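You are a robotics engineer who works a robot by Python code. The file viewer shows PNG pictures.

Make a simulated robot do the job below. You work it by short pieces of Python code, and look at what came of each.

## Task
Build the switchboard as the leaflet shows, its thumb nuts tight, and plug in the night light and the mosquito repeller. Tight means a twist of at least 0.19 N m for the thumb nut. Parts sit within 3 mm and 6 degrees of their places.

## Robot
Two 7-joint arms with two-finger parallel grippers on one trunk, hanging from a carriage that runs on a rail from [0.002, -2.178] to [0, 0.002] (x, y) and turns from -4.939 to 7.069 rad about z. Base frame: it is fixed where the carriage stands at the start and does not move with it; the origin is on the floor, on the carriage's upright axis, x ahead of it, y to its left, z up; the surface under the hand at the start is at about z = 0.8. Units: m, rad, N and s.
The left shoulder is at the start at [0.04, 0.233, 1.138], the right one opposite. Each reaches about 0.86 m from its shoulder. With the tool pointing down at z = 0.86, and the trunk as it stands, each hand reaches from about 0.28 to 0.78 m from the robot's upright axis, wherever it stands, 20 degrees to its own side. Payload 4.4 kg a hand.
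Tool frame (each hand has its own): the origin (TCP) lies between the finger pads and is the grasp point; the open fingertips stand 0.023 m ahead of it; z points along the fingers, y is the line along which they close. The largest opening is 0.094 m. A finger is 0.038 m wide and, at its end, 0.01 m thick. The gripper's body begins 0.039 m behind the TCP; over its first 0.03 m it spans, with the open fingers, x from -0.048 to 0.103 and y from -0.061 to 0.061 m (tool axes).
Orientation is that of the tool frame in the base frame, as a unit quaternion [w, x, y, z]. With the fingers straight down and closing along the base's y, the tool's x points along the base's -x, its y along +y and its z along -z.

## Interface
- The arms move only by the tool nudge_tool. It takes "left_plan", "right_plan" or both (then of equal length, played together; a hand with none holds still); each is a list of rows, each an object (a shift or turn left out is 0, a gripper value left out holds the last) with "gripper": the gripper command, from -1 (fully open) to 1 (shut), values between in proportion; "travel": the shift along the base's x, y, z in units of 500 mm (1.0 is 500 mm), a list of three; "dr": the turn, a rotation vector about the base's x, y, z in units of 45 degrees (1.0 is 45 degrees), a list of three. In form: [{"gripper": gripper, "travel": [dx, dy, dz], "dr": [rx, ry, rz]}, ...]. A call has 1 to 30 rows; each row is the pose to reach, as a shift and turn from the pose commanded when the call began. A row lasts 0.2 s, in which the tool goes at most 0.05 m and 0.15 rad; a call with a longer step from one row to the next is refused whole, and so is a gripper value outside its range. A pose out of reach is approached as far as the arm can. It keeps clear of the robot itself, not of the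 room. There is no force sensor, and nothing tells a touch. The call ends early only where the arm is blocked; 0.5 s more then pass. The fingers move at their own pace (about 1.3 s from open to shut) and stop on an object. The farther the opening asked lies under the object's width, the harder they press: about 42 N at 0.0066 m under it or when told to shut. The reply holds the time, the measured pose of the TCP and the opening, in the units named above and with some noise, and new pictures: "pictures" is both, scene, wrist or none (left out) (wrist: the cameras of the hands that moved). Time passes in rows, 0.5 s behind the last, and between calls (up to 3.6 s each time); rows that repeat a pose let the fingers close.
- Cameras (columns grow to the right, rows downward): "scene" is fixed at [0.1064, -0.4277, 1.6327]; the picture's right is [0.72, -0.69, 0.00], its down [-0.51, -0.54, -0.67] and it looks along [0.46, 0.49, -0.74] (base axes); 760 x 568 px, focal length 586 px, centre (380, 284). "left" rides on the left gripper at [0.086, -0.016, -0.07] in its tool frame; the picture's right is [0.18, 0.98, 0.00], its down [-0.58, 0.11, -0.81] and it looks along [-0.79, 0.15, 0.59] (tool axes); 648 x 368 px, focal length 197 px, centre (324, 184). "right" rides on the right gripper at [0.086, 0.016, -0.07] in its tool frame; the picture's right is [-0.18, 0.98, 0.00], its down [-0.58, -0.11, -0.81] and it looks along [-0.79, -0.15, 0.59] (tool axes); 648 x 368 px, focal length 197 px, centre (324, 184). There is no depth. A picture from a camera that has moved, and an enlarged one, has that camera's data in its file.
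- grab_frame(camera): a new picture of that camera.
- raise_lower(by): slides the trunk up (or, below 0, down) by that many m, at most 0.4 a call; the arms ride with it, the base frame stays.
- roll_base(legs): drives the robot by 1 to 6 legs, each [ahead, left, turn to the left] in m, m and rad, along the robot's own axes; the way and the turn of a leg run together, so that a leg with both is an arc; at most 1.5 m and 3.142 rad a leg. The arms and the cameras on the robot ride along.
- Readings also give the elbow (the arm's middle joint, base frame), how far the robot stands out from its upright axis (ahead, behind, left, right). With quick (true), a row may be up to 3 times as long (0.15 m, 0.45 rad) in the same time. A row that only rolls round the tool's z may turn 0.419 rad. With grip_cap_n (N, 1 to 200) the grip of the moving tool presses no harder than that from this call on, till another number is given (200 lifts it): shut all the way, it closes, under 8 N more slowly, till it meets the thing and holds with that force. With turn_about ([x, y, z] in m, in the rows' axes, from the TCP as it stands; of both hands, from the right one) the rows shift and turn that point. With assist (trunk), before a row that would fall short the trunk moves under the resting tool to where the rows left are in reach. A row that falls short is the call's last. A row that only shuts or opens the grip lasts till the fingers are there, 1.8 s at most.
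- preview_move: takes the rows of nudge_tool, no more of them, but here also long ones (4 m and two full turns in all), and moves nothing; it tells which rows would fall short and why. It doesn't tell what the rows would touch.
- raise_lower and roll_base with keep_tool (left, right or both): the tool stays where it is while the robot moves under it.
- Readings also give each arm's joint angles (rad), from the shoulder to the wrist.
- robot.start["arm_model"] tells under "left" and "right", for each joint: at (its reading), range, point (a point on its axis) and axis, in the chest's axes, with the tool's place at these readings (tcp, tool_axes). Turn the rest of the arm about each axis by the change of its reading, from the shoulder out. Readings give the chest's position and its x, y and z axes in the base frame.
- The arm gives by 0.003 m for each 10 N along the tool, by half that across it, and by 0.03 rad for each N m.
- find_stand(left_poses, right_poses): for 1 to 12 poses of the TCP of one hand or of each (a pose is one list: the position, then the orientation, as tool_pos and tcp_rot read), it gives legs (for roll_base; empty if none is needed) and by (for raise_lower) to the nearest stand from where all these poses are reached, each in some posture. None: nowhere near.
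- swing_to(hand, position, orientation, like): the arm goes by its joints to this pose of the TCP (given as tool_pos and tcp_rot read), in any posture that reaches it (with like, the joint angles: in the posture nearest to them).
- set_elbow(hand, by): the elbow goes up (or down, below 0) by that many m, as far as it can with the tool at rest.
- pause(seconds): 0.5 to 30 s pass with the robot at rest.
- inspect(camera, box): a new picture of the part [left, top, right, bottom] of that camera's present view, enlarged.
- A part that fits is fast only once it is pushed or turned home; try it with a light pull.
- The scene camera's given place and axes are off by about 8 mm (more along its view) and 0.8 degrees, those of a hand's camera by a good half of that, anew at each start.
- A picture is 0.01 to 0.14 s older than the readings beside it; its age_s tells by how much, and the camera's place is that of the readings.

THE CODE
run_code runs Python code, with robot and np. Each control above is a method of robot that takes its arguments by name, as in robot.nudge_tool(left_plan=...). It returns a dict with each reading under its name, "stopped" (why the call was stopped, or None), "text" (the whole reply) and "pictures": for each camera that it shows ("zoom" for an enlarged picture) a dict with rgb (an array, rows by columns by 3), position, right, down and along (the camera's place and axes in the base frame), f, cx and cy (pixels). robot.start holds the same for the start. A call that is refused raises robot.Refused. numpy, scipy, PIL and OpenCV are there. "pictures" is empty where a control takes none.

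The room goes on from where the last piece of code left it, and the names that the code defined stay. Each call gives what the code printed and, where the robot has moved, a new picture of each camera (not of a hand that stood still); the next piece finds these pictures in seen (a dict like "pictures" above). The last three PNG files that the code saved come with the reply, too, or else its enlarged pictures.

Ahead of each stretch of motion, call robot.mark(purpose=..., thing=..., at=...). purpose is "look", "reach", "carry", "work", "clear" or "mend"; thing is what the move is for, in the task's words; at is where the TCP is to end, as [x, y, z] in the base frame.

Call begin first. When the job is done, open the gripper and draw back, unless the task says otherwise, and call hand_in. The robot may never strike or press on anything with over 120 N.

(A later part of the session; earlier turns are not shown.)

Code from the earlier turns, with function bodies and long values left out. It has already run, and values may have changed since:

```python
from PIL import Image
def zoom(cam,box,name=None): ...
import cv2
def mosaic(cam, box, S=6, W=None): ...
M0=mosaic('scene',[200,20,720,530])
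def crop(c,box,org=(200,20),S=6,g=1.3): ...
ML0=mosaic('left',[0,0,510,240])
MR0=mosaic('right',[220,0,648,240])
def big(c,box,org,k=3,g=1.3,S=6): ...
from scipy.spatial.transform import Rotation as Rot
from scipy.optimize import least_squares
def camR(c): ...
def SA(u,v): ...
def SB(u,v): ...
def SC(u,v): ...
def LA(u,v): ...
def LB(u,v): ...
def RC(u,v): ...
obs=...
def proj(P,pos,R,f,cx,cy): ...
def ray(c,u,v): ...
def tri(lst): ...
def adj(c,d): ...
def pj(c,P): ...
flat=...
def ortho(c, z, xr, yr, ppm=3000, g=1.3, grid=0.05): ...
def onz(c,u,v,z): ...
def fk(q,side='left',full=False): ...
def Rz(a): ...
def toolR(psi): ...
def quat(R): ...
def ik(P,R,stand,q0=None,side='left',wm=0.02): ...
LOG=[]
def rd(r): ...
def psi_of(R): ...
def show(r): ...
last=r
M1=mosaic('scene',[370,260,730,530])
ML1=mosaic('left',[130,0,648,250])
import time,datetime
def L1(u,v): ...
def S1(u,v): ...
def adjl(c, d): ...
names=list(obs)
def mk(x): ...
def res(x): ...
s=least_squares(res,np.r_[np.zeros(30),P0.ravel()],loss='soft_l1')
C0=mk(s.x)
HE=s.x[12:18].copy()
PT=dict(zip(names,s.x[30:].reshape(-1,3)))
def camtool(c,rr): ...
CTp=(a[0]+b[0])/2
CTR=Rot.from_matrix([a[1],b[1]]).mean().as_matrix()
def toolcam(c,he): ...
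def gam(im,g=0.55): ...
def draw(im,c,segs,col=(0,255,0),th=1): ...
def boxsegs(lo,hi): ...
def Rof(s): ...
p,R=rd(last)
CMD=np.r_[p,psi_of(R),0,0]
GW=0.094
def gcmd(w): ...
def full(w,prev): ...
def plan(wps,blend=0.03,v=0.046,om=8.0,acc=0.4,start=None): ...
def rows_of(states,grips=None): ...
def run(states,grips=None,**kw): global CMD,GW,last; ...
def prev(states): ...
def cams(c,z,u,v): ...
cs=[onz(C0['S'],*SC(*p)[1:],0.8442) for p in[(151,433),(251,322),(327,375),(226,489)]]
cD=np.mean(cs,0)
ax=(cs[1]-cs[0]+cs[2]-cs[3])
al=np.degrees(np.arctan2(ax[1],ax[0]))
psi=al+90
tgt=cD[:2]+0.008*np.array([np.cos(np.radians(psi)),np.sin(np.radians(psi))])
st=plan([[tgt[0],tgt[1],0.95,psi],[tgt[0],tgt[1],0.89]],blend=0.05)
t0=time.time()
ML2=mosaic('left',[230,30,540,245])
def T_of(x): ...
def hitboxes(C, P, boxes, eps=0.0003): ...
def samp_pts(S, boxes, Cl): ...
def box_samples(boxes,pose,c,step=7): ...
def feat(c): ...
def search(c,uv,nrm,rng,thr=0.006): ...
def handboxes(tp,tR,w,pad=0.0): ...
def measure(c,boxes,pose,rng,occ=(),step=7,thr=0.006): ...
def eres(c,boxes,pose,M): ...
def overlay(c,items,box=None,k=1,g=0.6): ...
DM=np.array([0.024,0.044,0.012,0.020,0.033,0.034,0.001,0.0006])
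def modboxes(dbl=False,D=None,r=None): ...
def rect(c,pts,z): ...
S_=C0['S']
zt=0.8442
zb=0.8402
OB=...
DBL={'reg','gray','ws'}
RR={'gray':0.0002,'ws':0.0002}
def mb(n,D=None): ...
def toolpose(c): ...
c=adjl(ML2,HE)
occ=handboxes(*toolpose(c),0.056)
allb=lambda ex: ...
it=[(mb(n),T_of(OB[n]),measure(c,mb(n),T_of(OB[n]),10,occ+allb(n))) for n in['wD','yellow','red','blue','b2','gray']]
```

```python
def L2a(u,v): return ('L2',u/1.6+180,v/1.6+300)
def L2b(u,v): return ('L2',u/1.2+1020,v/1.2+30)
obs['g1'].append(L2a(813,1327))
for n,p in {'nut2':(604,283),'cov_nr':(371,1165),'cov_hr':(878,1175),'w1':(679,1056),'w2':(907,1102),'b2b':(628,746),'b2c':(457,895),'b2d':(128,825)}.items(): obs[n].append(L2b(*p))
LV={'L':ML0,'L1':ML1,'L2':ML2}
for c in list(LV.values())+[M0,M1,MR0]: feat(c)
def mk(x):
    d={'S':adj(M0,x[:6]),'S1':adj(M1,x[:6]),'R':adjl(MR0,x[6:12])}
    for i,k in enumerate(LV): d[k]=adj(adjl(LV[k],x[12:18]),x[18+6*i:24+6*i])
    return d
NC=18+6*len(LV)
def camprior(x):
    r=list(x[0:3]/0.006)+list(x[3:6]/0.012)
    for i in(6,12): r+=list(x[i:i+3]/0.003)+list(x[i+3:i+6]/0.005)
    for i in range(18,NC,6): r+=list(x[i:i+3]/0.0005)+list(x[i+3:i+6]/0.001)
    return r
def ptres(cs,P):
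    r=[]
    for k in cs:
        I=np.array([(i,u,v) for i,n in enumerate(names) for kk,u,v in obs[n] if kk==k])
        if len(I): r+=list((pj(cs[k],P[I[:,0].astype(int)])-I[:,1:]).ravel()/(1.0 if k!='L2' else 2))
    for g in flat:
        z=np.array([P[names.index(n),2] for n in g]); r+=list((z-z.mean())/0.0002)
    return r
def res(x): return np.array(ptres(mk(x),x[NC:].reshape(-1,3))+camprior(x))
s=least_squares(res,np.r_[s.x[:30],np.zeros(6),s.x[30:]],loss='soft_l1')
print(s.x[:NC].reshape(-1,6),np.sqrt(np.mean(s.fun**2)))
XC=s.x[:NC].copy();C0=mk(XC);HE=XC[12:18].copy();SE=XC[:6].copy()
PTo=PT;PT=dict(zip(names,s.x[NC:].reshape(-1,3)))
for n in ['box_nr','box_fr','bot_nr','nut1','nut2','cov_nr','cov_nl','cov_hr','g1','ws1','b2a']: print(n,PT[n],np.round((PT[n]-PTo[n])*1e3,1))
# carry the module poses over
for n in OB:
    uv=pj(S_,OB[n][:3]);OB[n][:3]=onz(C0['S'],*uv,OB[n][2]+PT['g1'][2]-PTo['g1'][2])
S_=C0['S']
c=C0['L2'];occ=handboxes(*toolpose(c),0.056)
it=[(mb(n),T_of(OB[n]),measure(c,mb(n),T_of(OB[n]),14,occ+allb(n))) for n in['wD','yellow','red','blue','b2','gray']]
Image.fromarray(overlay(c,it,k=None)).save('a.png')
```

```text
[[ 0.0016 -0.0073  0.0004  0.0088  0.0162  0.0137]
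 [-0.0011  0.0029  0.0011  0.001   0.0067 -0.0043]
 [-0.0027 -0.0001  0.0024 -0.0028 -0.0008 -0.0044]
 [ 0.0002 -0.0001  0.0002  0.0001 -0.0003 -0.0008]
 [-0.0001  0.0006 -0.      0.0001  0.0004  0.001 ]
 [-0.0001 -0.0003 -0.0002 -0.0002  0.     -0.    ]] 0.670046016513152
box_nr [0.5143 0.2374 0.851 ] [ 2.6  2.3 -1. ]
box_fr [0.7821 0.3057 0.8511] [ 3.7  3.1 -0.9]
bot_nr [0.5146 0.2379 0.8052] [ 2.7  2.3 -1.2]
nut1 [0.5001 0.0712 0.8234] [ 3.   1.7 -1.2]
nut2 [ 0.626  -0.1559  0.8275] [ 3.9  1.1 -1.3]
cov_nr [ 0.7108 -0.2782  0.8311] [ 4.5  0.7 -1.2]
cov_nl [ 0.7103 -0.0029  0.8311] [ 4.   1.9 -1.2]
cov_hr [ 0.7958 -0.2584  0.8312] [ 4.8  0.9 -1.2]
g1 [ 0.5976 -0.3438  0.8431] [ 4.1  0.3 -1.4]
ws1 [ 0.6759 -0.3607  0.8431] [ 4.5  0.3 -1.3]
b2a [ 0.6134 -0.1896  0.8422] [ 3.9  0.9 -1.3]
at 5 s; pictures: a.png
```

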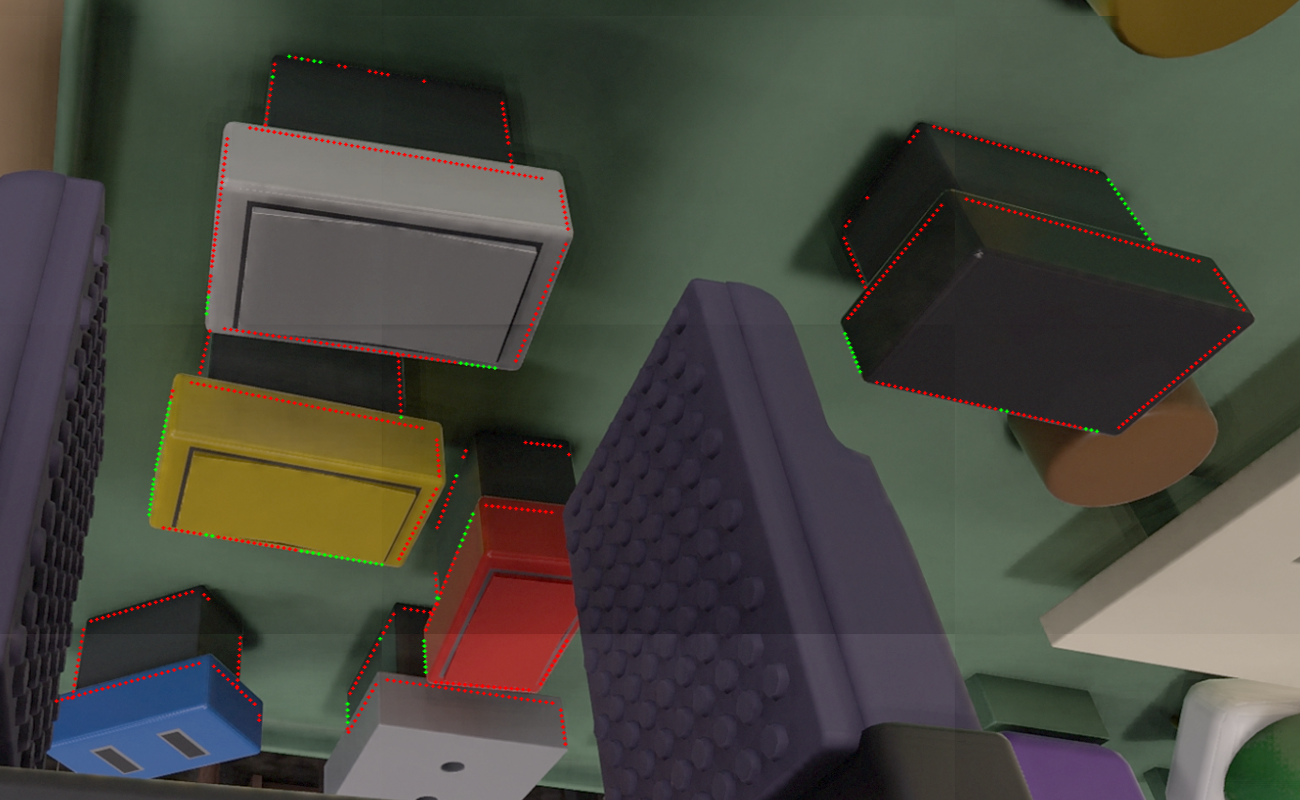

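```python
top_only=lambda ax,s0,s1:(ax==0 and s1==1) or (ax==1 and s0==1)
GH={'ghost':1,'all':1,'only':top_only}
# cover: L,W,t, window L, window W, row offset
DC=np.array([0.276,0.170,0.006,0.202,0.046,0.040])
def covboxes(D=None):
    D=DC if D is None else D
    return [([-D[0]/2,-D[1]/2,-D[2]],[D[0]/2,D[1]/2,0],0.0001)]+[([-D[3]/2,sg*D[5]-D[4]/2,-D[2]],[D[3]/2,sg*D[5]+D[4]/2,0],0,GH) for sg in(-1,1)]
# box: L,W,H, pitch, wall, slot v, row offset ; X = leaflet's right (towards the robot), Y = leaflet's top
DB=np.array([0.276,0.170,0.046,0.025,0.0037,0.0345,0.040])
ROWS={1:[1,1,2,1,1,1,1],-1:[1,2,1,2,1,1]}
def slots(D=None):
    D=DB if D is None else D;o={}
    for sg,ws in ROWS.items():
        u=-4*D[3]
        for i,w in enumerate(ws): o[(sg,i)]=(u+w*D[3]/2,sg*D[6],w*D[3]-D[4]);u+=w*D[3]
    return o
FILLED={}
def boxboxes(D=None):
    D=DB if D is None else D
    B=[([-D[0]/2,-D[1]/2,-D[2]],[D[0]/2,D[1]/2,0],0.0001,{'int':1,'only':lambda ax,s0,s1:not((ax==0 and s1==0) or (ax==1 and s0==0))})]
    for k,(u,v,w) in slots(D).items():
        if k not in FILLED: B.append(([u-w/2,v-D[5]/2,-0.02],[u+w/2,v+D[5]/2,0],0,GH))
    return B
d=PT['box_nr']-PT['box_fr']
OB['box']=np.r_[(PT['box_nl']+PT['box_fr'])/2,np.degrees(np.arctan2(d[1],d[0]))%360,0,0]
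OB['cover']=np.r_[(PT['cov_hr']+PT['cov_hl'])/2,90,0,0]
def shape(n,Dm=None,Dc=None,Db=None): return boxboxes(Db) if n=='box' else covboxes(Dc) if n=='cover' else mb(n,Dm)
def allb(ex,O=None):
    O=OB if O is None else O
    return [(*T_of(O[m]),b[0],b[1]) for m in O if m!=ex for b in shape(m) if not(len(b)>3 and b[3].get('ghost'))]
MODS=[n for n in OB if n not in('box','cover')]
SEE={'S':['wD','yellow','red','blue','b1','b2','reg','orange','wA','wB','wC','box'],'S1':['gray','ws','blue','red','yellow'],'R':['gray','ws','red','b1','b2','cover'],'L':['wD','yellow','red','b1','b2','reg','ws','orange','wA','wB','wC','box','cover'],'L1':['wD','yellow','red','blue','b1','b2','gray','ws','cover'],'L2':['wD','yellow','red','blue','b2','gray','cover']}
WID={'L':0.094,'L1':0.094,'L2':0.056}
ON=list(OB);TRAY=[n for n in MODS if n not in('orange','wA','wB','wC')]
def unpack(x):
    i=NC;O={}
    for n in ON: O[n]=np.r_[x[i:i+4],0,0];i+=4
    return O,x[i:i+8],x[i+8:i+14],x[i+14:i+21],x[i+21:].reshape(-1,3)
keep=['nut1','nut2','cov_hr','cov_hl','g1','g2','ws1','ws2','wsE','stud_n','stud_f','shaft','fr_nr','fr_nl','fr_fr']
names=keep;flat=[['g1','g2','ws1','ws2','wsE'],['fr_nr','fr_nl','fr_fr']]
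X=np.r_[XC,np.concatenate([OB[n][:4] for n in ON]),DM,DC,DB,np.concatenate([PT[n] for n in names])]
DM0=DM.copy()
def joint(X,rng):
    global OB,DM,DC,DB,C0,HE,SE,MEAS
    cs=mk(X);OB,DM,DC,DB,_=unpack(X);HE=X[12:18];MEAS={}
    for k,l in SEE.items():
        occ=handboxes(*toolpose(cs[k]),WID[k]) if k in WID else handboxes(*rd(robot.start),0.094,0.003) if k=='S' else handboxes(np.array(robot.start['right_tool_pos']),toolR(180),0.094,0.003) if k=='R' else []
        for n in l:
            M=measure(cs[k],shape(n),T_of(OB[n]),rng*(2 if k=='L2' else 1),occ+allb(n),step=9)
            if M is not None: MEAS[k,n]=M
    def res(x):
        cs=mk(x);O,dm,dc,db,P=unpack(x);r=[camprior(x),ptres(cs,P)]
        for (k,n),M in MEAS.items(): r.append(eres(cs[k],shape(n,dm,dc,db),T_of(O[n]),M)/1.5)
        for g in(TRAY,['orange','wA','wB','wC']):
            z=np.array([O[n][2] for n in g]);r.append((z-z.mean())/0.00005)
        r.append([(O['box'][2]-db[2]-(O['wA'][2]-dm[5]))/0.0002,(P[4,2]-O['gray'][2])/0.0001,(P[2,2]-O['cover'][2])/0.0001])
        r.append((dm[6:]-DM0[6:])/0.0002)
        return np.concatenate(r)
    sc=np.full(len(X),1e-3);sc[NC+3:NC+4*len(ON):4]=1
    s=least_squares(res,X,loss='cauchy',f_scale=0.7,x_scale=sc,max_nfev=12)
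    X=s.x;OB,DM,DC,DB,P=unpack(X);C0=mk(X);HE=X[12:18].copy();SE=X[:6].copy();PT.update(zip(names,P))
    print('rms',np.median(abs(s.fun)),len(s.fun));return X
t0=time.time()
for rng in(6,4,3): X=joint(X,rng)
print(time.time()-t0);print(X[:NC].reshape(-1,6));print(DM*1e3,DC*1e3,DB*1e3)
for n in OB: print(n,OB[n][:4])
for k,f in(('L2','a.png'),('L','b.png')):
    Image.fromarray(overlay(C0[k],[(shape(n),T_of(OB[n]),MEAS.get((k,n))) for n in SEE[k] if k!='L' or n in('box','wA','wB','wC','orange')],k=None)).save(f)
```

```text
rms 0.12602793596648737 6062
rms 0.10266407740870098 6161
rms 0.09948869160387976 6050
70.69796442985535
[[ 0.0029 -0.005  -0.0006  0.0083  0.0171  0.0117]
 [-0.0012  0.0039  0.0014  0.0044  0.0062 -0.0028]
 [-0.0036  0.0014  0.0031 -0.0009 -0.0021 -0.0041]
 [ 0.0001  0.0001 -0.0003  0.0003  0.     -0.0016]
 [-0.0002  0.0026  0.     -0.      0.0006  0.0002]
 [ 0.0001  0.0011  0.0001 -0.001   0.0001  0.    ]]
[24.108  44.7528 13.8352 19.2082 33.6754 35.8011  0.9059  0.706 ] [275.5873 169.6599   7.4248 201.4407  46.5207  39.9299] [ 275.469   169.3529 1548.4311   24.9732    4.2613   35.3905   39.9512]
wD [  0.5406  -0.2141   0.8445 -84.4782]
yellow [ 0.5397 -0.2611  0.8444 90.0496]
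red [ 0.5887 -0.2861  0.8444  5.2426]
blue [  0.5279  -0.354    0.8443 -48.9808]
b1 [ 0.6374 -0.0982  0.8444 89.2949]
b2 [ 0.6346 -0.2011  0.8442 89.9985]
reg [  0.5305  -0.0883   0.8444 -28.0157]
gray [  0.5968  -0.3529   0.8444 -89.8929]
ws [  0.6747  -0.3508   0.8444 -89.9068]
orange [ 0.7321  0.153   0.8405 40.304 ]
wA [  0.6247   0.1908   0.8405 -26.0319]
wB [0.6631 0.0693 0.8405 0.0848]
wC [ 0.7405  0.0734  0.8405 56.6128]
box [  0.6275   0.352    0.8521 194.115 ]
cover [ 0.7943 -0.1407  0.8322 90.078 ]
at 5 s; pictures: a.png, b.png
```

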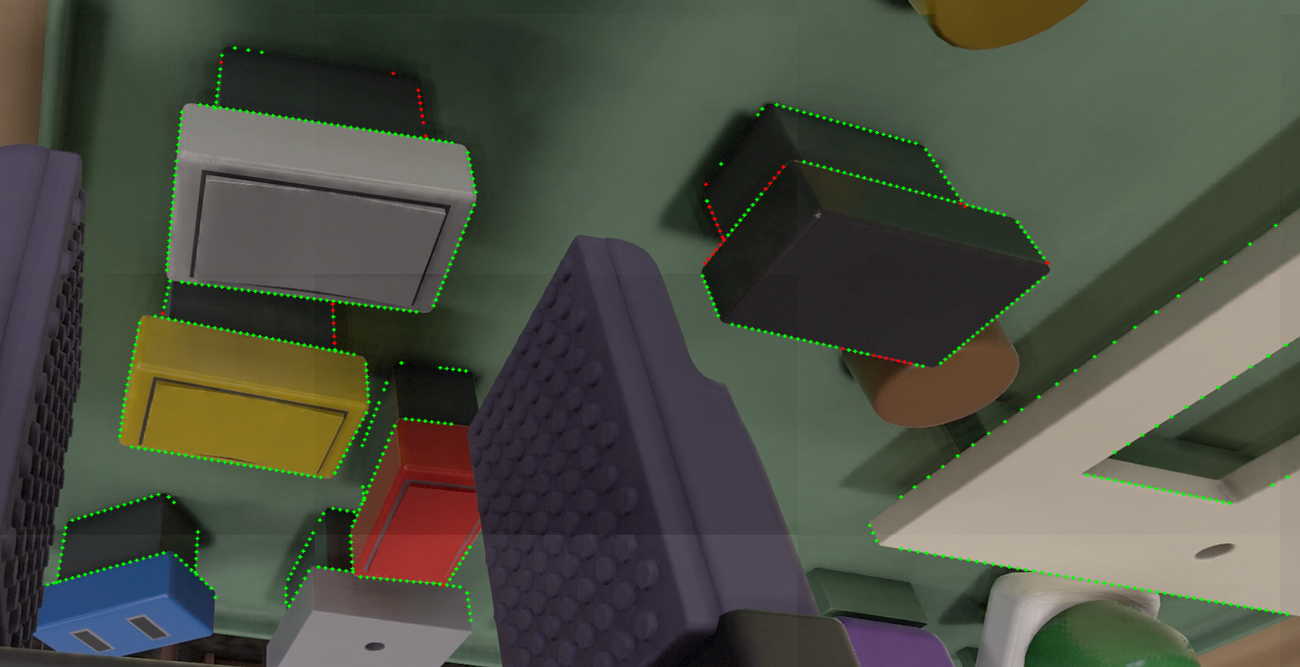

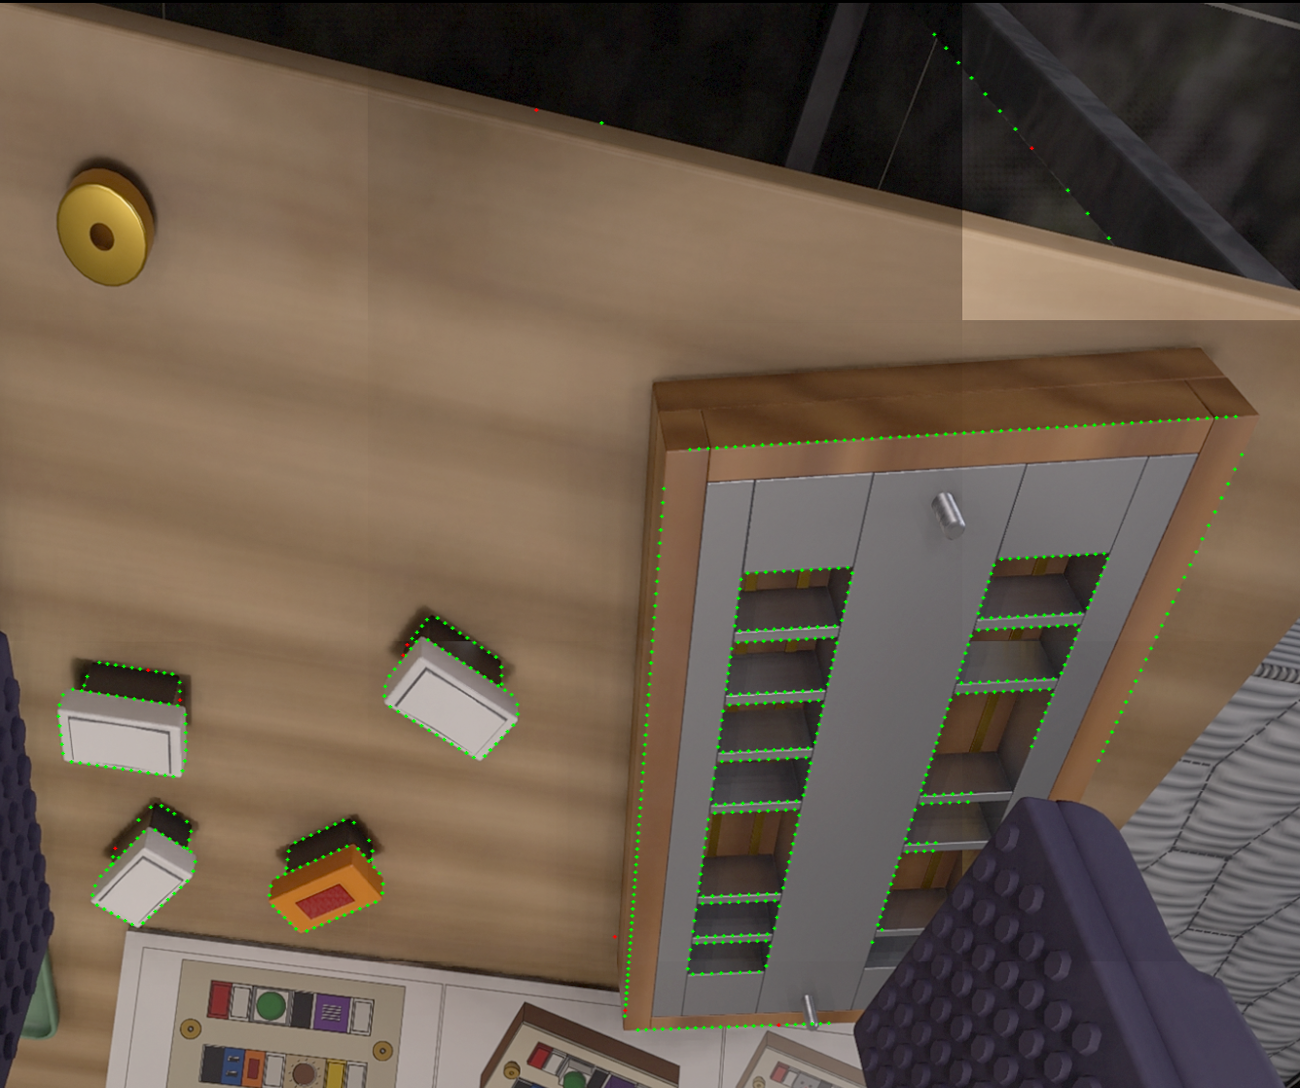

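```python
DM=np.array([0.0242,0.0449,0.0139,0.0193,0.0338,0.0359,0.0009,0.0007]);DC=np.array([0.276,0.170,0.0075,0.2017,0.0466,0.040]);DB=np.array([0.276,0.170,0.047,0.025,0.0043,0.0354,0.040])
CT=[camtool(ML0,robot.start),camtool(ML1,{'left_tool_pos':[0.43,-0.2574,1.1301],'left_tcp_rot':[0,0.394,0.919,0]}),camtool(ML2,last)]
def updCT():
    global CTp,CTR
    CTp=np.mean([a for a,b in CT],0);CTR=Rot.from_matrix([b for a,b in CT]).mean().as_matrix()
updCT()
tp,tR=toolpose(C0['L2']);print('tool by camera',tp,psi_of(tR),'cmd',CMD)
print('module in tool',(OB['wD'][:3]-tp)@tR)
def uv(a): return np.array([np.cos(np.radians(a)),np.sin(np.radians(a)),0])
OFF=0.008;GD=0.013
psi=OB['wD'][3]+180+(CMD[3]-psi_of(tR))
g=OB['wD'][:3]+OFF*uv(psi)+[0,0,GD]+(CMD[:3]-tp);print(g,psi)
st=plan([[g[0],g[1],0.878,psi],list(g)],blend=0.008,v=0.02,acc=0.6)
robot.mark(purpose='reach',thing='white switch',at=[float(a) for a in g])
r=run(st+[st[-1]],{len(st):0.0})
```

```text
tool by camera [ 0.5363 -0.2054  0.8899] 94.20325631583825 cmd [ 0.5368 -0.2069  0.89   94.1663  0.      0.    ]
module in tool [-0.009   0.0037  0.0454]
[ 0.5404 -0.2076  0.8576] 95.48489728561869
rows 5 t 7.4 stop None pos [ 0.5399 -0.2075  0.8586] err mm [-0.5  0.1  1. ] rot mrad [ 1.5 -1.3 -6.6] w 0.0437 q [1.232, 0.96, -1.477, 1.881, 1.332, -1.457, 0.26] cz 1.1407
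at 7 s; pictures: scene, left
```

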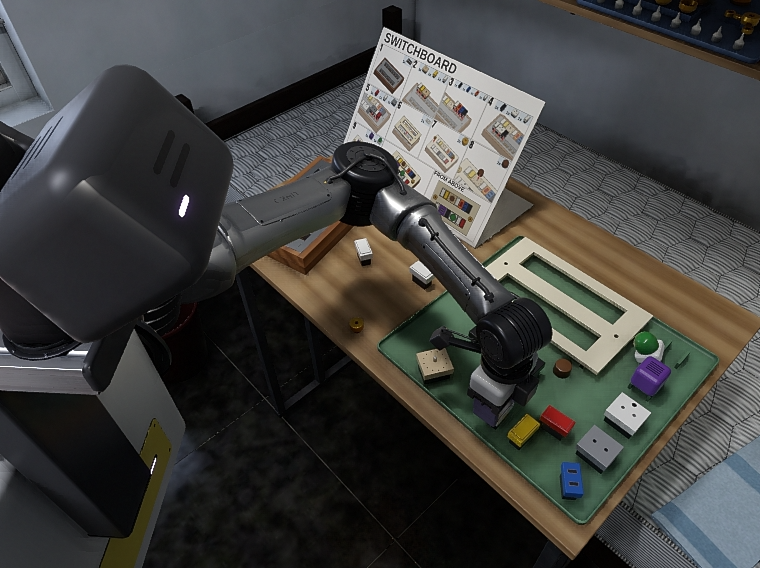

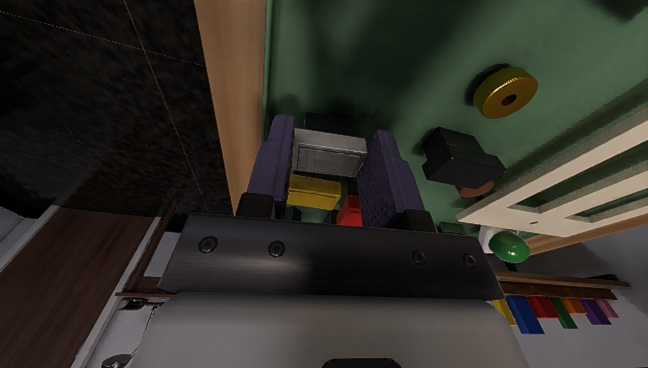

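```python
def snapL(box):
    c=mosaic('left',box);feat(c);CT.append(camtool(c,last));return c
def fitpose(c,boxes,x0,occ,rngs=(10,5,3),free=(0,1,2,3),prior=None,step=6,thr=0.006,verb=True):
    x=np.array(x0,float);free=list(free);sc=np.array([1e-3]*3+[1]*3)
    for rng in rngs:
        M=measure(c,boxes,T_of(x),rng,occ,step,thr)
        def f(d):
            y=x.copy();y[free]+=d*sc[free];r=eres(c,boxes,T_of(y),M)
            r=np.sign(r)*np.sqrt(np.log1p((r/(0.2*rng+0.1))**2))*(0.2*rng+0.1)
            return np.r_[r,((y-x0)/prior)[free]] if prior is not None else r
        s=least_squares(f,np.zeros(len(free)),diff_step=None,x_scale=1.0);x[free]+=s.x*sc[free]
    r=eres(c,boxes,T_of(x),M)/M['w']
    sd=np.sqrt(np.diag(np.linalg.pinv(s.jac.T@s.jac)))
    if verb: print('  fit n=%d med %.2f inl %.2f sd'%(len(r),np.median(abs(r)),np.mean(abs(r)<1)),np.round(sd,2))
    return x,M
ML3=snapL([255,60,545,250])
c=adjl(ML3,HE);tp,tR=toolpose(c);occ=handboxes(tp,tR,0.0437,-0.0005)
x,M=fitpose(c,mb('wD'),OB['wD'],occ,free=range(6),prior=np.array([.003,.003,.003,3,3,3]))
print(x,'in tool',(x[:3]-tp)@tR,tp,psi_of(tR))
Image.fromarray(overlay(c,[(mb('wD'),T_of(x),M)],box=[0,270,900,900],k=1.6)).save('a.png')
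```

```text
fit n=173 med 0.46 inl 0.72 sd [0.03 0.16 0.07 0.14 0.39 0.08]
[  0.5403  -0.2156   0.8436 -84.5798  -0.0769   0.3295] in tool [-0.0067  0.      0.0142] [ 0.5396 -0.2089  0.8578] 95.15904928885628
at 7 s; pictures: a.png
```

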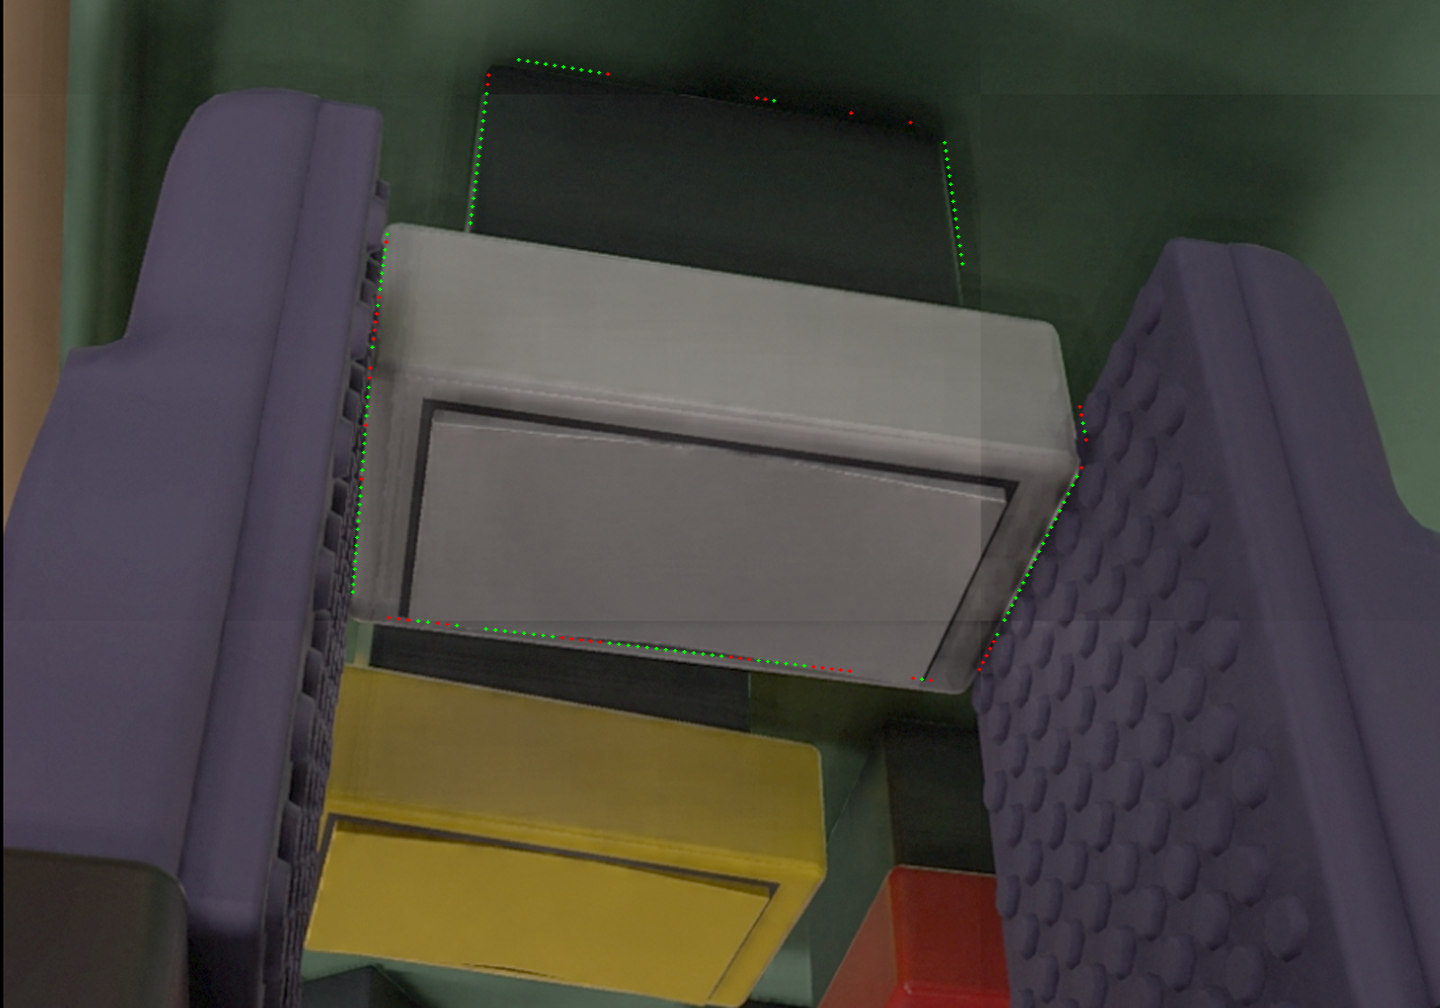

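```python
def coarse(c,boxes,x0,occ,R=30,cap=0.04):
    pos,Ro=T_of(x0);S=box_samples(boxes,(pos,Ro),c,10);p,e=samp_pts(S,boxes,(c['position']-pos)@Ro);P=p@Ro.T+pos;E=e@Ro.T
    own=[(pos,Ro,np.array(b[0])+0.3*b[2],np.array(b[1])-0.3*b[2]) for b in boxes if not(len(b)>3 and b[3].get('ghost'))]
    vis=~hitboxes(c['position'],P,own+list(occ));P,E=P[vis],E[vis]
    u0=pj(c,P);F=feat(c);H,W=F.shape[:2];ins=(u0[:,0]>5)&(u0[:,1]>5)&(u0[:,0]<W-5)&(u0[:,1]<H-5);P,E,u0=P[ins],E[ins],u0[ins]
    t=pj(c,P+1e-4*E)-u0;t/=np.linalg.norm(t,axis=1)[:,None];n=np.stack([t[:,1],-t[:,0]],1)
    Rc=camR(c);q=(P-c['position'])@Rc;zm=np.median(q[:,2]);ctr=P.mean(0);d=(ctr-c['position']);d/=np.linalg.norm(d)
    a=np.cross(d,Rc[:,1]);a/=np.linalg.norm(a);b=np.cross(d,a);k=zm/c['f']
    def score(D):
        U=pj(c,P[None]+D[:,None]);g=[]
        for sg in(-1.5,1.5):
            G=(U+sg*n[None]-0.5).astype(np.float32);g.append(cv2.remap(F,G[...,0],G[...,1],cv2.INTER_LINEAR,borderMode=cv2.BORDER_REPLICATE))
        return np.minimum(np.linalg.norm(g[0]-g[1],axis=2)/np.sqrt(3),cap*2).mean(1)
    gr=np.arange(-R,R+1,2.);best=(-1,None)
    for dz in(-0.002,-0.001,0,0.001,0.002):
        D=np.array([i*k*a+j*k*b+dz*d for i in gr for j in gr]);sc=score(D);i=sc.argmax()
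        if sc[i]>best[0]: best=(sc[i],D[i])
    x=np.array(x0,float);x[:3]+=best[1];return x
x=coarse(c,mb('wD'),OB['wD'],occ)
x,M=fitpose(c,mb('wD'),x,occ,rngs=(5,3,3),free=range(6),prior=np.array([.003,.003,.003,3,3,3]))
print(x,'in tool',(x[:3]-tp)@tR)
it=[(mb('wD'),T_of(x),M)]
for n in('b2','yellow','cover'):
    y=coarse(c,shape(n),OB[n],occ+allb(n));y,M=fitpose(c,shape(n),y,occ+allb(n),rngs=(5,3));print(n,np.round((y-OB[n])[:4]*[1e3,1e3,1e3,1],2));it.append((shape(n),T_of(y),M))
Image.fromarray(overlay(c,it[:3],k=None)).save('a.png')
```

```text
fit n=272 med 0.24 inl 0.83 sd [0.03 0.04 0.05 0.08 0.12 0.07]
[  0.54    -0.2162   0.844  -84.6536   0.0948  -0.1253] in tool [-0.0073 -0.0003  0.0138]
  fit n=273 med 0.21 inl 0.82 sd [0.07 0.04 0.05 0.06]
b2 [ 0.47 -2.12 -0.63  0.09]
  fit n=133 med 0.07 inl 0.94 sd [0.06 0.15 0.11 0.13]
yellow [-0.34 -1.74 -0.1  -0.07]
  fit n=64 med 0.10 inl 1.00 sd [0.49 0.31 0.22 0.09]
cover [-0.48 -1.1   0.17 -0.05]
at 7 s; pictures: a.png
```

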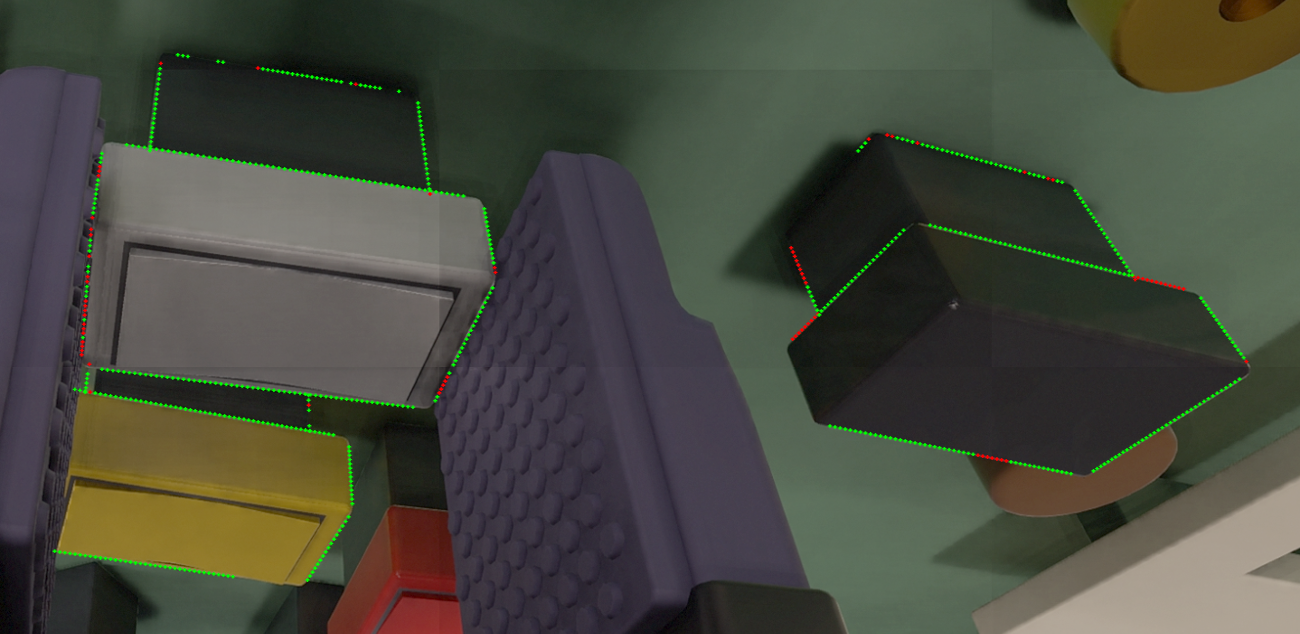

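```python
def slot_pose(k,box=None):
    box=OB['box'] if box is None else box
    pos,R=T_of(box);u,v,w=slots()[k];return pos+R@np.array([u,v,0]),box[3]
def rel_in_tool(x,tp,tR):
    pos,R=T_of(x);return (pos-tp)@tR,tR.T@R
HELD=dict(n='wD',p=(x[:3]-tp)@tR,R=tR.T@T_of(x)[1])
def hover_for(k,gap=0.007):
    p,yaw=slot_pose(k);R=toolR(yaw);top=p+[0,0,DM[5]+gap]
    return np.r_[top-R@HELD['p'],yaw]
h=hover_for((1,0));print(h)
st=plan([[CMD[0],CMD[1],0.955,CMD[3]],[h[0],h[1],0.955,h[3]],h],blend=[0.045,0.035]);prev(st)
robot.mark(purpose='carry',thing='white switch',at=[float(h[0]),float(h[1]),0.88])
r=run(st)
```

```text
[  0.715    0.333    0.9088 194.115 ]
every row is in reach
rows 18 t 11.5 stop None pos [0.7147 0.3333 0.9094] err mm [-0.3  0.3  0.6] rot mrad [4.  0.5 0.4] w 0.0437 q [1.258, 1.887, -1.599, 1.391, 1.728, -1.271, 0.538] cz 1.1379
at 11 s; pictures: scene, left
```

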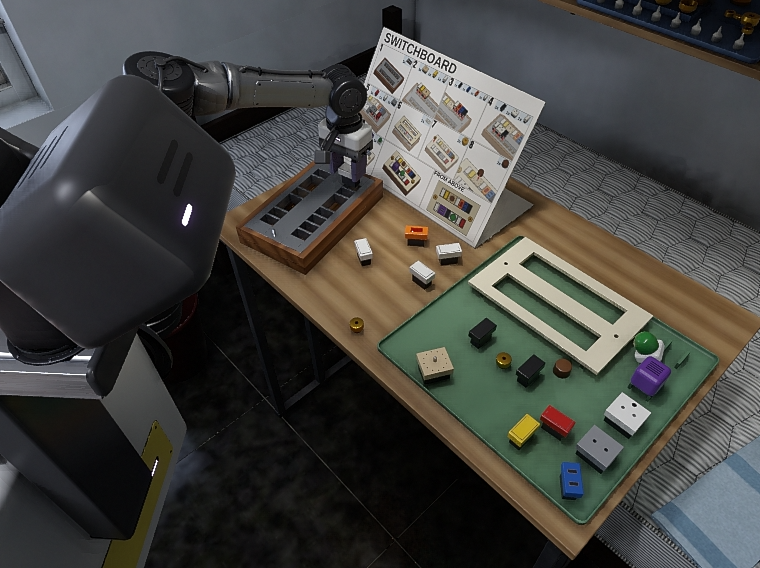

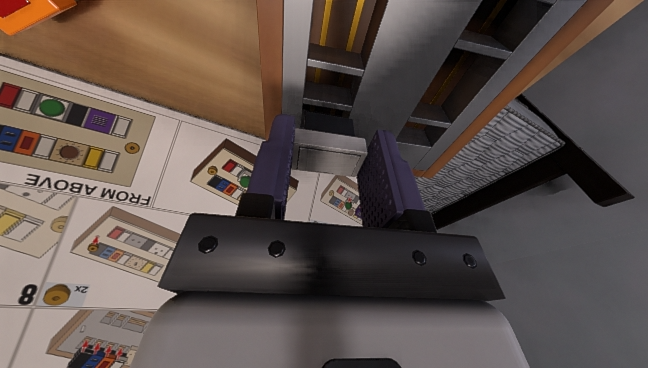

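```python
def x_of(pos,R,yaw_near):
    z=R[:,2];ax=np.cross([0,0,1],z);s=np.linalg.norm(ax);rv=ax/(s+1e-12)*np.arcsin(min(1,s))
    Ry=Rot.from_rotvec(-rv).as_matrix()@R;yaw=psi_of(Ry);yaw=yaw_near+(yaw-yaw_near+180)%360-180
    return np.r_[pos,yaw,np.degrees(rv[:2])]
def boxmodel():
    B=boxboxes()
    for k,n in FILLED.items():
        u,v,w=slots()[k];b=mb(n)[0];B.append((np.array(b[0])+[u,v,DM[2]],np.array(b[1])+[u,v,DM[2]],b[2]))
    return B
PR=np.array([.003,.003,.003,3,1.5,1.5])
def look_slot(k,box=[240,0,640,200],save=True):
    global VC,VB,VM,VT
    c=adjl(snapL(box),HE);VC=c;tp,tR=toolpose(c);VT=(tp,tR);occ=handboxes(tp,tR,last['left_width'],-0.0005);n=HELD['n']
    x0=x_of(tp+tR@HELD['p'],tR@HELD['R'],OB['box'][3])
    x,M=fitpose(c,mb(n),coarse(c,mb(n),x0,occ,R=10),occ,rngs=(5,3,3),free=range(6),prior=PR)
    occ2=occ+[(*T_of(x),b[0],b[1]) for b in mb(n)];B=boxmodel()
    y,Mb=fitpose(c,B,coarse(c,B,OB['box'],occ2),occ2,rngs=(6,3,3),free=range(6),prior=PR)
    VB,VM=y,x
    pb,Rb=T_of(y);pm,Rm=T_of(x);u,v,w=slots()[k]
    bot=(pm+Rm@[0,0,-DM[5]]-pb)@Rb-[u,v,0];top=(pm-pb)@Rb-[u,v,0];dy=(x[3]-y[3]+90)%180-90
    print('box',y,'moved',np.round((y-OB['box'])[:4]*[1e3,1e3,1e3,1],2))
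    print('held in tool',np.round((pm-tp)@tR*1e3,2),'was',np.round(HELD['p']*1e3,2))
    print('bottom off mm',np.round(bot*1e3,2),'top off',np.round(top*1e3,2),'yaw off %.2f'%dy)
    if save: Image.fromarray(overlay(c,[(mb(n),T_of(x),M),(B,T_of(y),Mb)],k=None)).save('a.png')
    return bot,top,dy
bot,top,dy=look_slot((1,0))
```

```text
fit n=288 med 0.31 inl 0.85 sd [0.04 0.03 0.05 0.08 0.07 0.07]
  fit n=861 med 0.51 inl 0.78 sd [0.02 0.02 0.03 0.01 0.02 0.03]
box [  0.6295   0.3514   0.8513 194.2191   0.0958   0.0327] moved [ 1.93 -0.59 -0.86  0.1 ]
held in tool [-7.65 -0.09 14.18] was [-7.31 -0.28 13.82]
bottom off mm [ 0.15 -1.9   7.4 ] top off [-0.02 -2.3  43.3 ] yaw off -0.68
at 11 s; pictures: a.png
```

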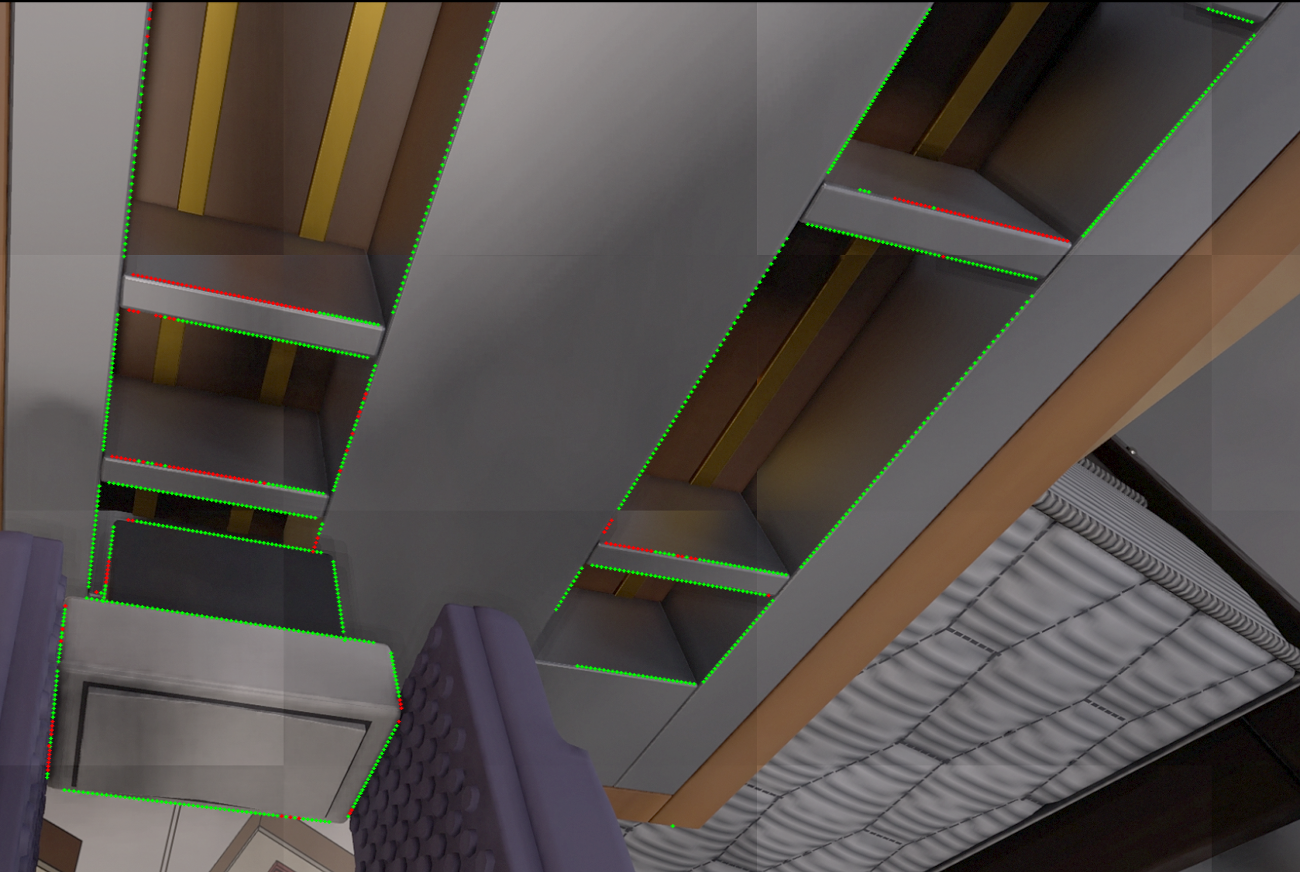

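```python
def box_samples(boxes,pose,c,step=7):
    pos,R=pose;Cl=(c['position']-pos)@R;S=[];Rc=camR(c);H,W=c['rgb'].shape[:2];ts=np.linspace(0,1,201)
    for bi,bx in enumerate(boxes):
        lo,hi,r=np.array(bx[0]),np.array(bx[1]),bx[2];opt=bx[3] if len(bx)>3 else {}
        for ax in range(3):
            o0,o1=(ax+1)%3,(ax+2)%3
            for s0 in(0,1):
                for s1 in(0,1):
                    if 'only' in opt and not opt['only'](ax,s0,s1): continue
                    f0=(Cl[o0]>hi[o0]) if s0 else (Cl[o0]<lo[o0]);f1=(Cl[o1]>hi[o1]) if s1 else (Cl[o1]<lo[o1])
                    if not opt.get('all'):
                        if not(f0 or f1): continue
                        if f0 and f1 and not opt.get('int'): continue
                    a=np.zeros(3);a[o0]=(lo,hi)[s0][o0];a[o1]=(lo,hi)[s1][o1];b=a.copy();a[ax]=lo[ax];b[ax]=hi[ax]
                    q=((a+(b-a)*ts[:,None])@R.T+pos-c['position'])@Rc;zz=np.maximum(q[:,2],1e-3)
                    u=np.stack([c['f']*q[:,0]/zz+c['cx'],c['f']*q[:,1]/zz+c['cy']],1)
                    ok=(q[:,2]>0.02)&(u[:,0]>0)&(u[:,1]>0)&(u[:,0]<W)&(u[:,1]<H)
                    if ok.sum()<3: continue
                    s=np.r_[0,np.cumsum(np.linalg.norm(np.diff(u[ok],axis=0),axis=1))];L=s[-1];n=int(min(L/step,60))
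                    if n<2: continue
                    mg=min(0.3*L,max(0.04*L,6))
                    S+=[(bi,ax,s0,s1,t,float(f0 and f1)) for t in np.interp(np.linspace(mg,L-mg,n),s,ts[ok])]
    return np.array(S).reshape(-1,6)
def look_slot(k,box=[240,0,640,200],save=True,c=None,rotfree=False):
    global VC,VB,VM,VT
    if c is None:c=adjl(snapL(box),HE)
    VC=c;tp,tR=toolpose(c);VT=(tp,tR);occ=handboxes(tp,tR,last['left_width'],-0.0005);n=HELD['n']
    x0=x_of(tp+tR@HELD['p'],tR@HELD['R'],OB['box'][3])
    x,M=fitpose(c,mb(n),coarse(c,mb(n),x0,occ,R=16),occ,rngs=(5,3,3),free=range(6) if rotfree else range(3),prior=PR)
    occ2=occ+[(*T_of(x),b[0],b[1]) for b in mb(n)];B=boxmodel()
    y,Mb=fitpose(c,B,coarse(c,B,OB['box'],occ2),occ2,rngs=(6,3,3),free=range(6),prior=PR)
    VB,VM=y,x
    pb,Rb=T_of(y);pm,Rm=T_of(x);u,v,w=slots()[k]
    bot=(pm+Rm@[0,0,-DM[5]]-pb)@Rb-[u,v,0];top=(pm-pb)@Rb-[u,v,0];dy=(x[3]-y[3]+90)%180-90
    print('box',y,'moved',np.round((y-OB['box'])[:4]*[1e3,1e3,1e3,1],2))
    print('held in tool',np.round((pm-tp)@tR*1e3,2),'was',np.round(HELD['p']*1e3,2))
    print('bottom off mm',np.round(bot*1e3,2),'top off',np.round(top*1e3,2),'yaw off %.2f'%dy)
    if save: Image.fromarray(overlay(c,[(mb(n),T_of(x),M),(B,T_of(y),Mb)],k=None)).save('a.png')
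    return bot,top,dy
RH=np.diag([1.,-1,-1]);HELD['R']=RH
bot,top,dy=look_slot((1,0),c=VC);V4=(VC,VB.copy(),CMD.copy())
def corr(bot,dy,gap):
    d=-Rz(OB['box'][3])@np.array([bot[0],bot[1],bot[2]-gap]);return np.r_[CMD[:3]+d,CMD[3]-dy]
h=corr(bot,dy,0.002);print(h-CMD[:4])
st=plan([h],v=0.005,acc=0.7)
r=run(st)
bot,top,dy=look_slot((1,0))
```

```text
fit n=287 med 0.25 inl 0.75 sd [0.04 0.03 0.05]
  fit n=990 med 0.54 inl 0.76 sd [0.01 0.01 0.02 0.01 0.02 0.02]
box [  0.6294   0.3514   0.8513 194.1423  -0.0411  -0.0097] moved [ 1.86 -0.57 -0.77  0.03]
held in tool [-7.75 -0.12 14.35] was [-7.31 -0.28 13.82]
bottom off mm [-0.4  -2.32  7.03] top off [-0.25 -2.24 42.93] yaw off -0.04
[ 0.0002 -0.0023 -0.005   0.0363]
rows 3 t 12.3 stop None pos [0.7144 0.3307 0.9044] err mm [-0.8  0.   0.6] rot mrad [ 4.   0.5 -0.3] w 0.0437 q [1.257, 1.88, -1.611, 1.391, 1.73, -1.257, 0.541] cz 1.1379
  fit n=285 med 0.62 inl 0.62 sd [0.05 0.04 0.06]
  fit n=1043 med 0.52 inl 0.74 sd [0.01 0.01 0.02 0.01 0.02 0.02]
box [  0.628    0.3524   0.8539 194.2241   0.0067   0.1549] moved [0.44 0.4  1.76 0.11]
held in tool [-7.21 -0.4  13.86] was [-7.31 -0.28 13.82]
bottom off mm [0.5  0.27 2.02] top off [ 0.65  0.35 37.92] yaw off -0.13
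at 12 s; pictures: scene, left, a.png
```

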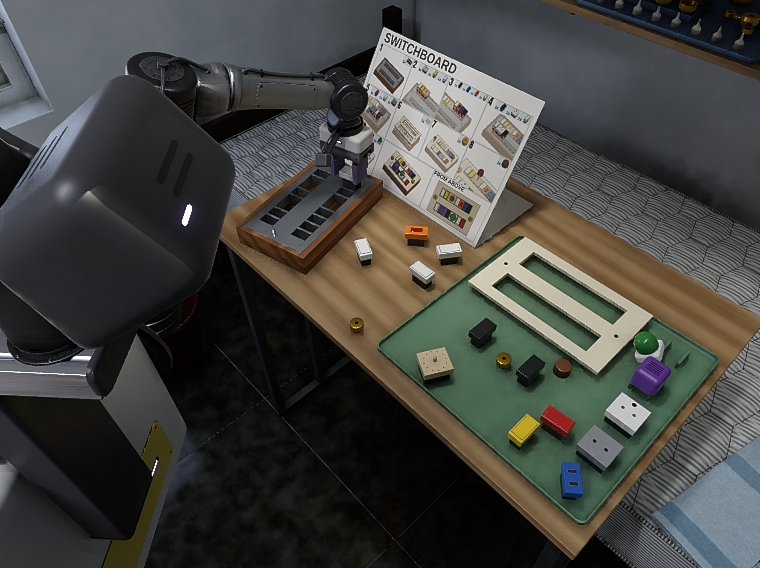

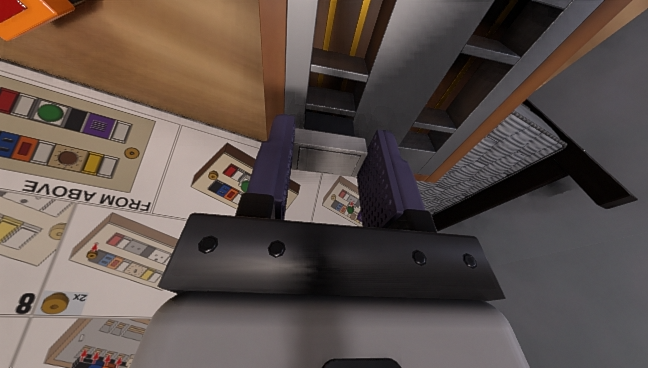

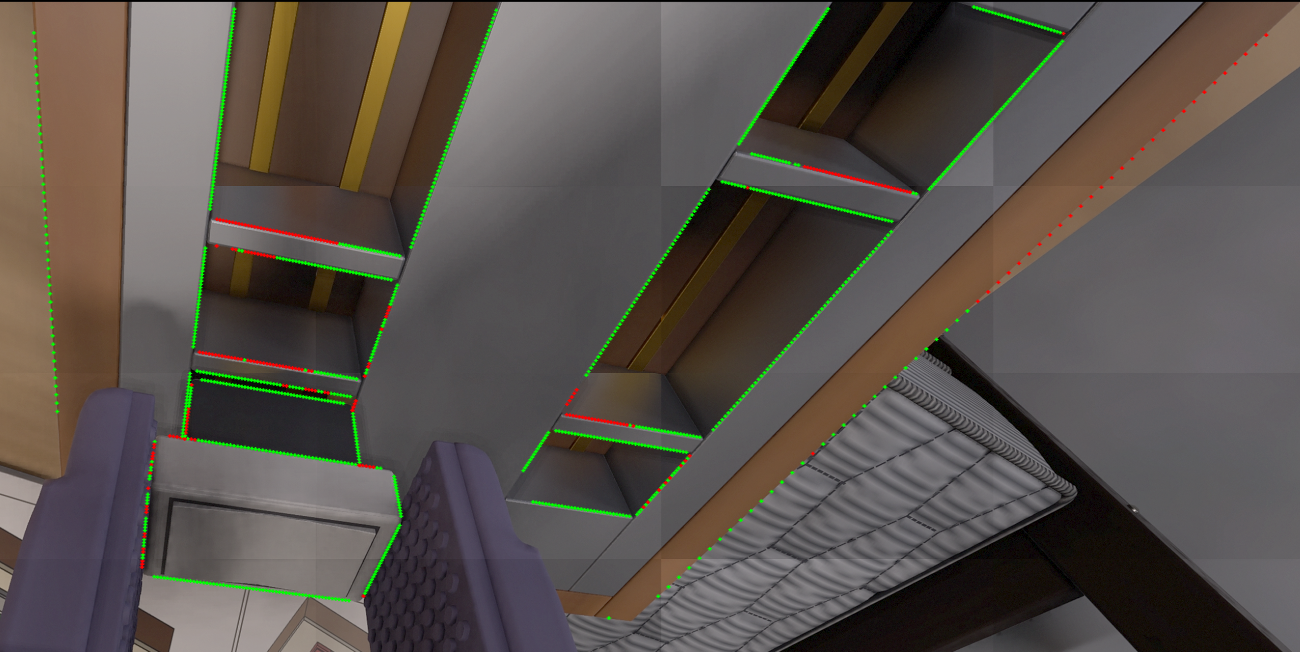

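```python
V5=(VC,VB.copy(),CMD.copy())
for (c,yb,_),f in((V4,'b.png'),(V5,'a.png')):
    im=gam(c['rgb'][480:1120,250:830],0.55);Image.fromarray(cv2.resize(im,None,fx=2.2,fy=2.2,interpolation=cv2.INTER_CUBIC)).save(f)
for c in(adjl(ML3,HE),V4[0],V5[0]):
    tp,tR=toolpose(c);occ=handboxes(tp,tR,0.0437,-0.0005);x0=x_of(tp+tR@HELD['p'],tR@RH,psi_of(tR))
    for B in(mb('wD'),mb('wD')[:1]):
        x,M=fitpose(c,B,x0,occ,rngs=(6,4,3,3),free=range(3),prior=PR);print(len(B),np.round((x[:3]-tp)@tR*1e3,2))
```

```text
fit n=272 med 0.31 inl 0.81 sd [0.02 0.05 0.05]
2 [-7.34 -0.23 13.87]
  fit n=203 med 0.18 inl 0.89 sd [0.03 0.05 0.05]
1 [-7.35 -0.25 13.87]
  fit n=288 med 0.25 inl 0.74 sd [0.04 0.03 0.05]
2 [-7.74 -0.13 14.34]
  fit n=204 med 0.20 inl 0.93 sd [0.04 0.03 0.05]
1 [-7.84 -0.06 14.45]
  fit n=288 med 0.20 inl 0.67 sd [0.04 0.03 0.05]
2 [-7.74 -0.12 14.36]
  fit n=204 med 0.16 inl 0.94 sd [0.04 0.03 0.05]
1 [-7.87 -0.05 14.48]
at 12 s; pictures: b.png, a.png
```

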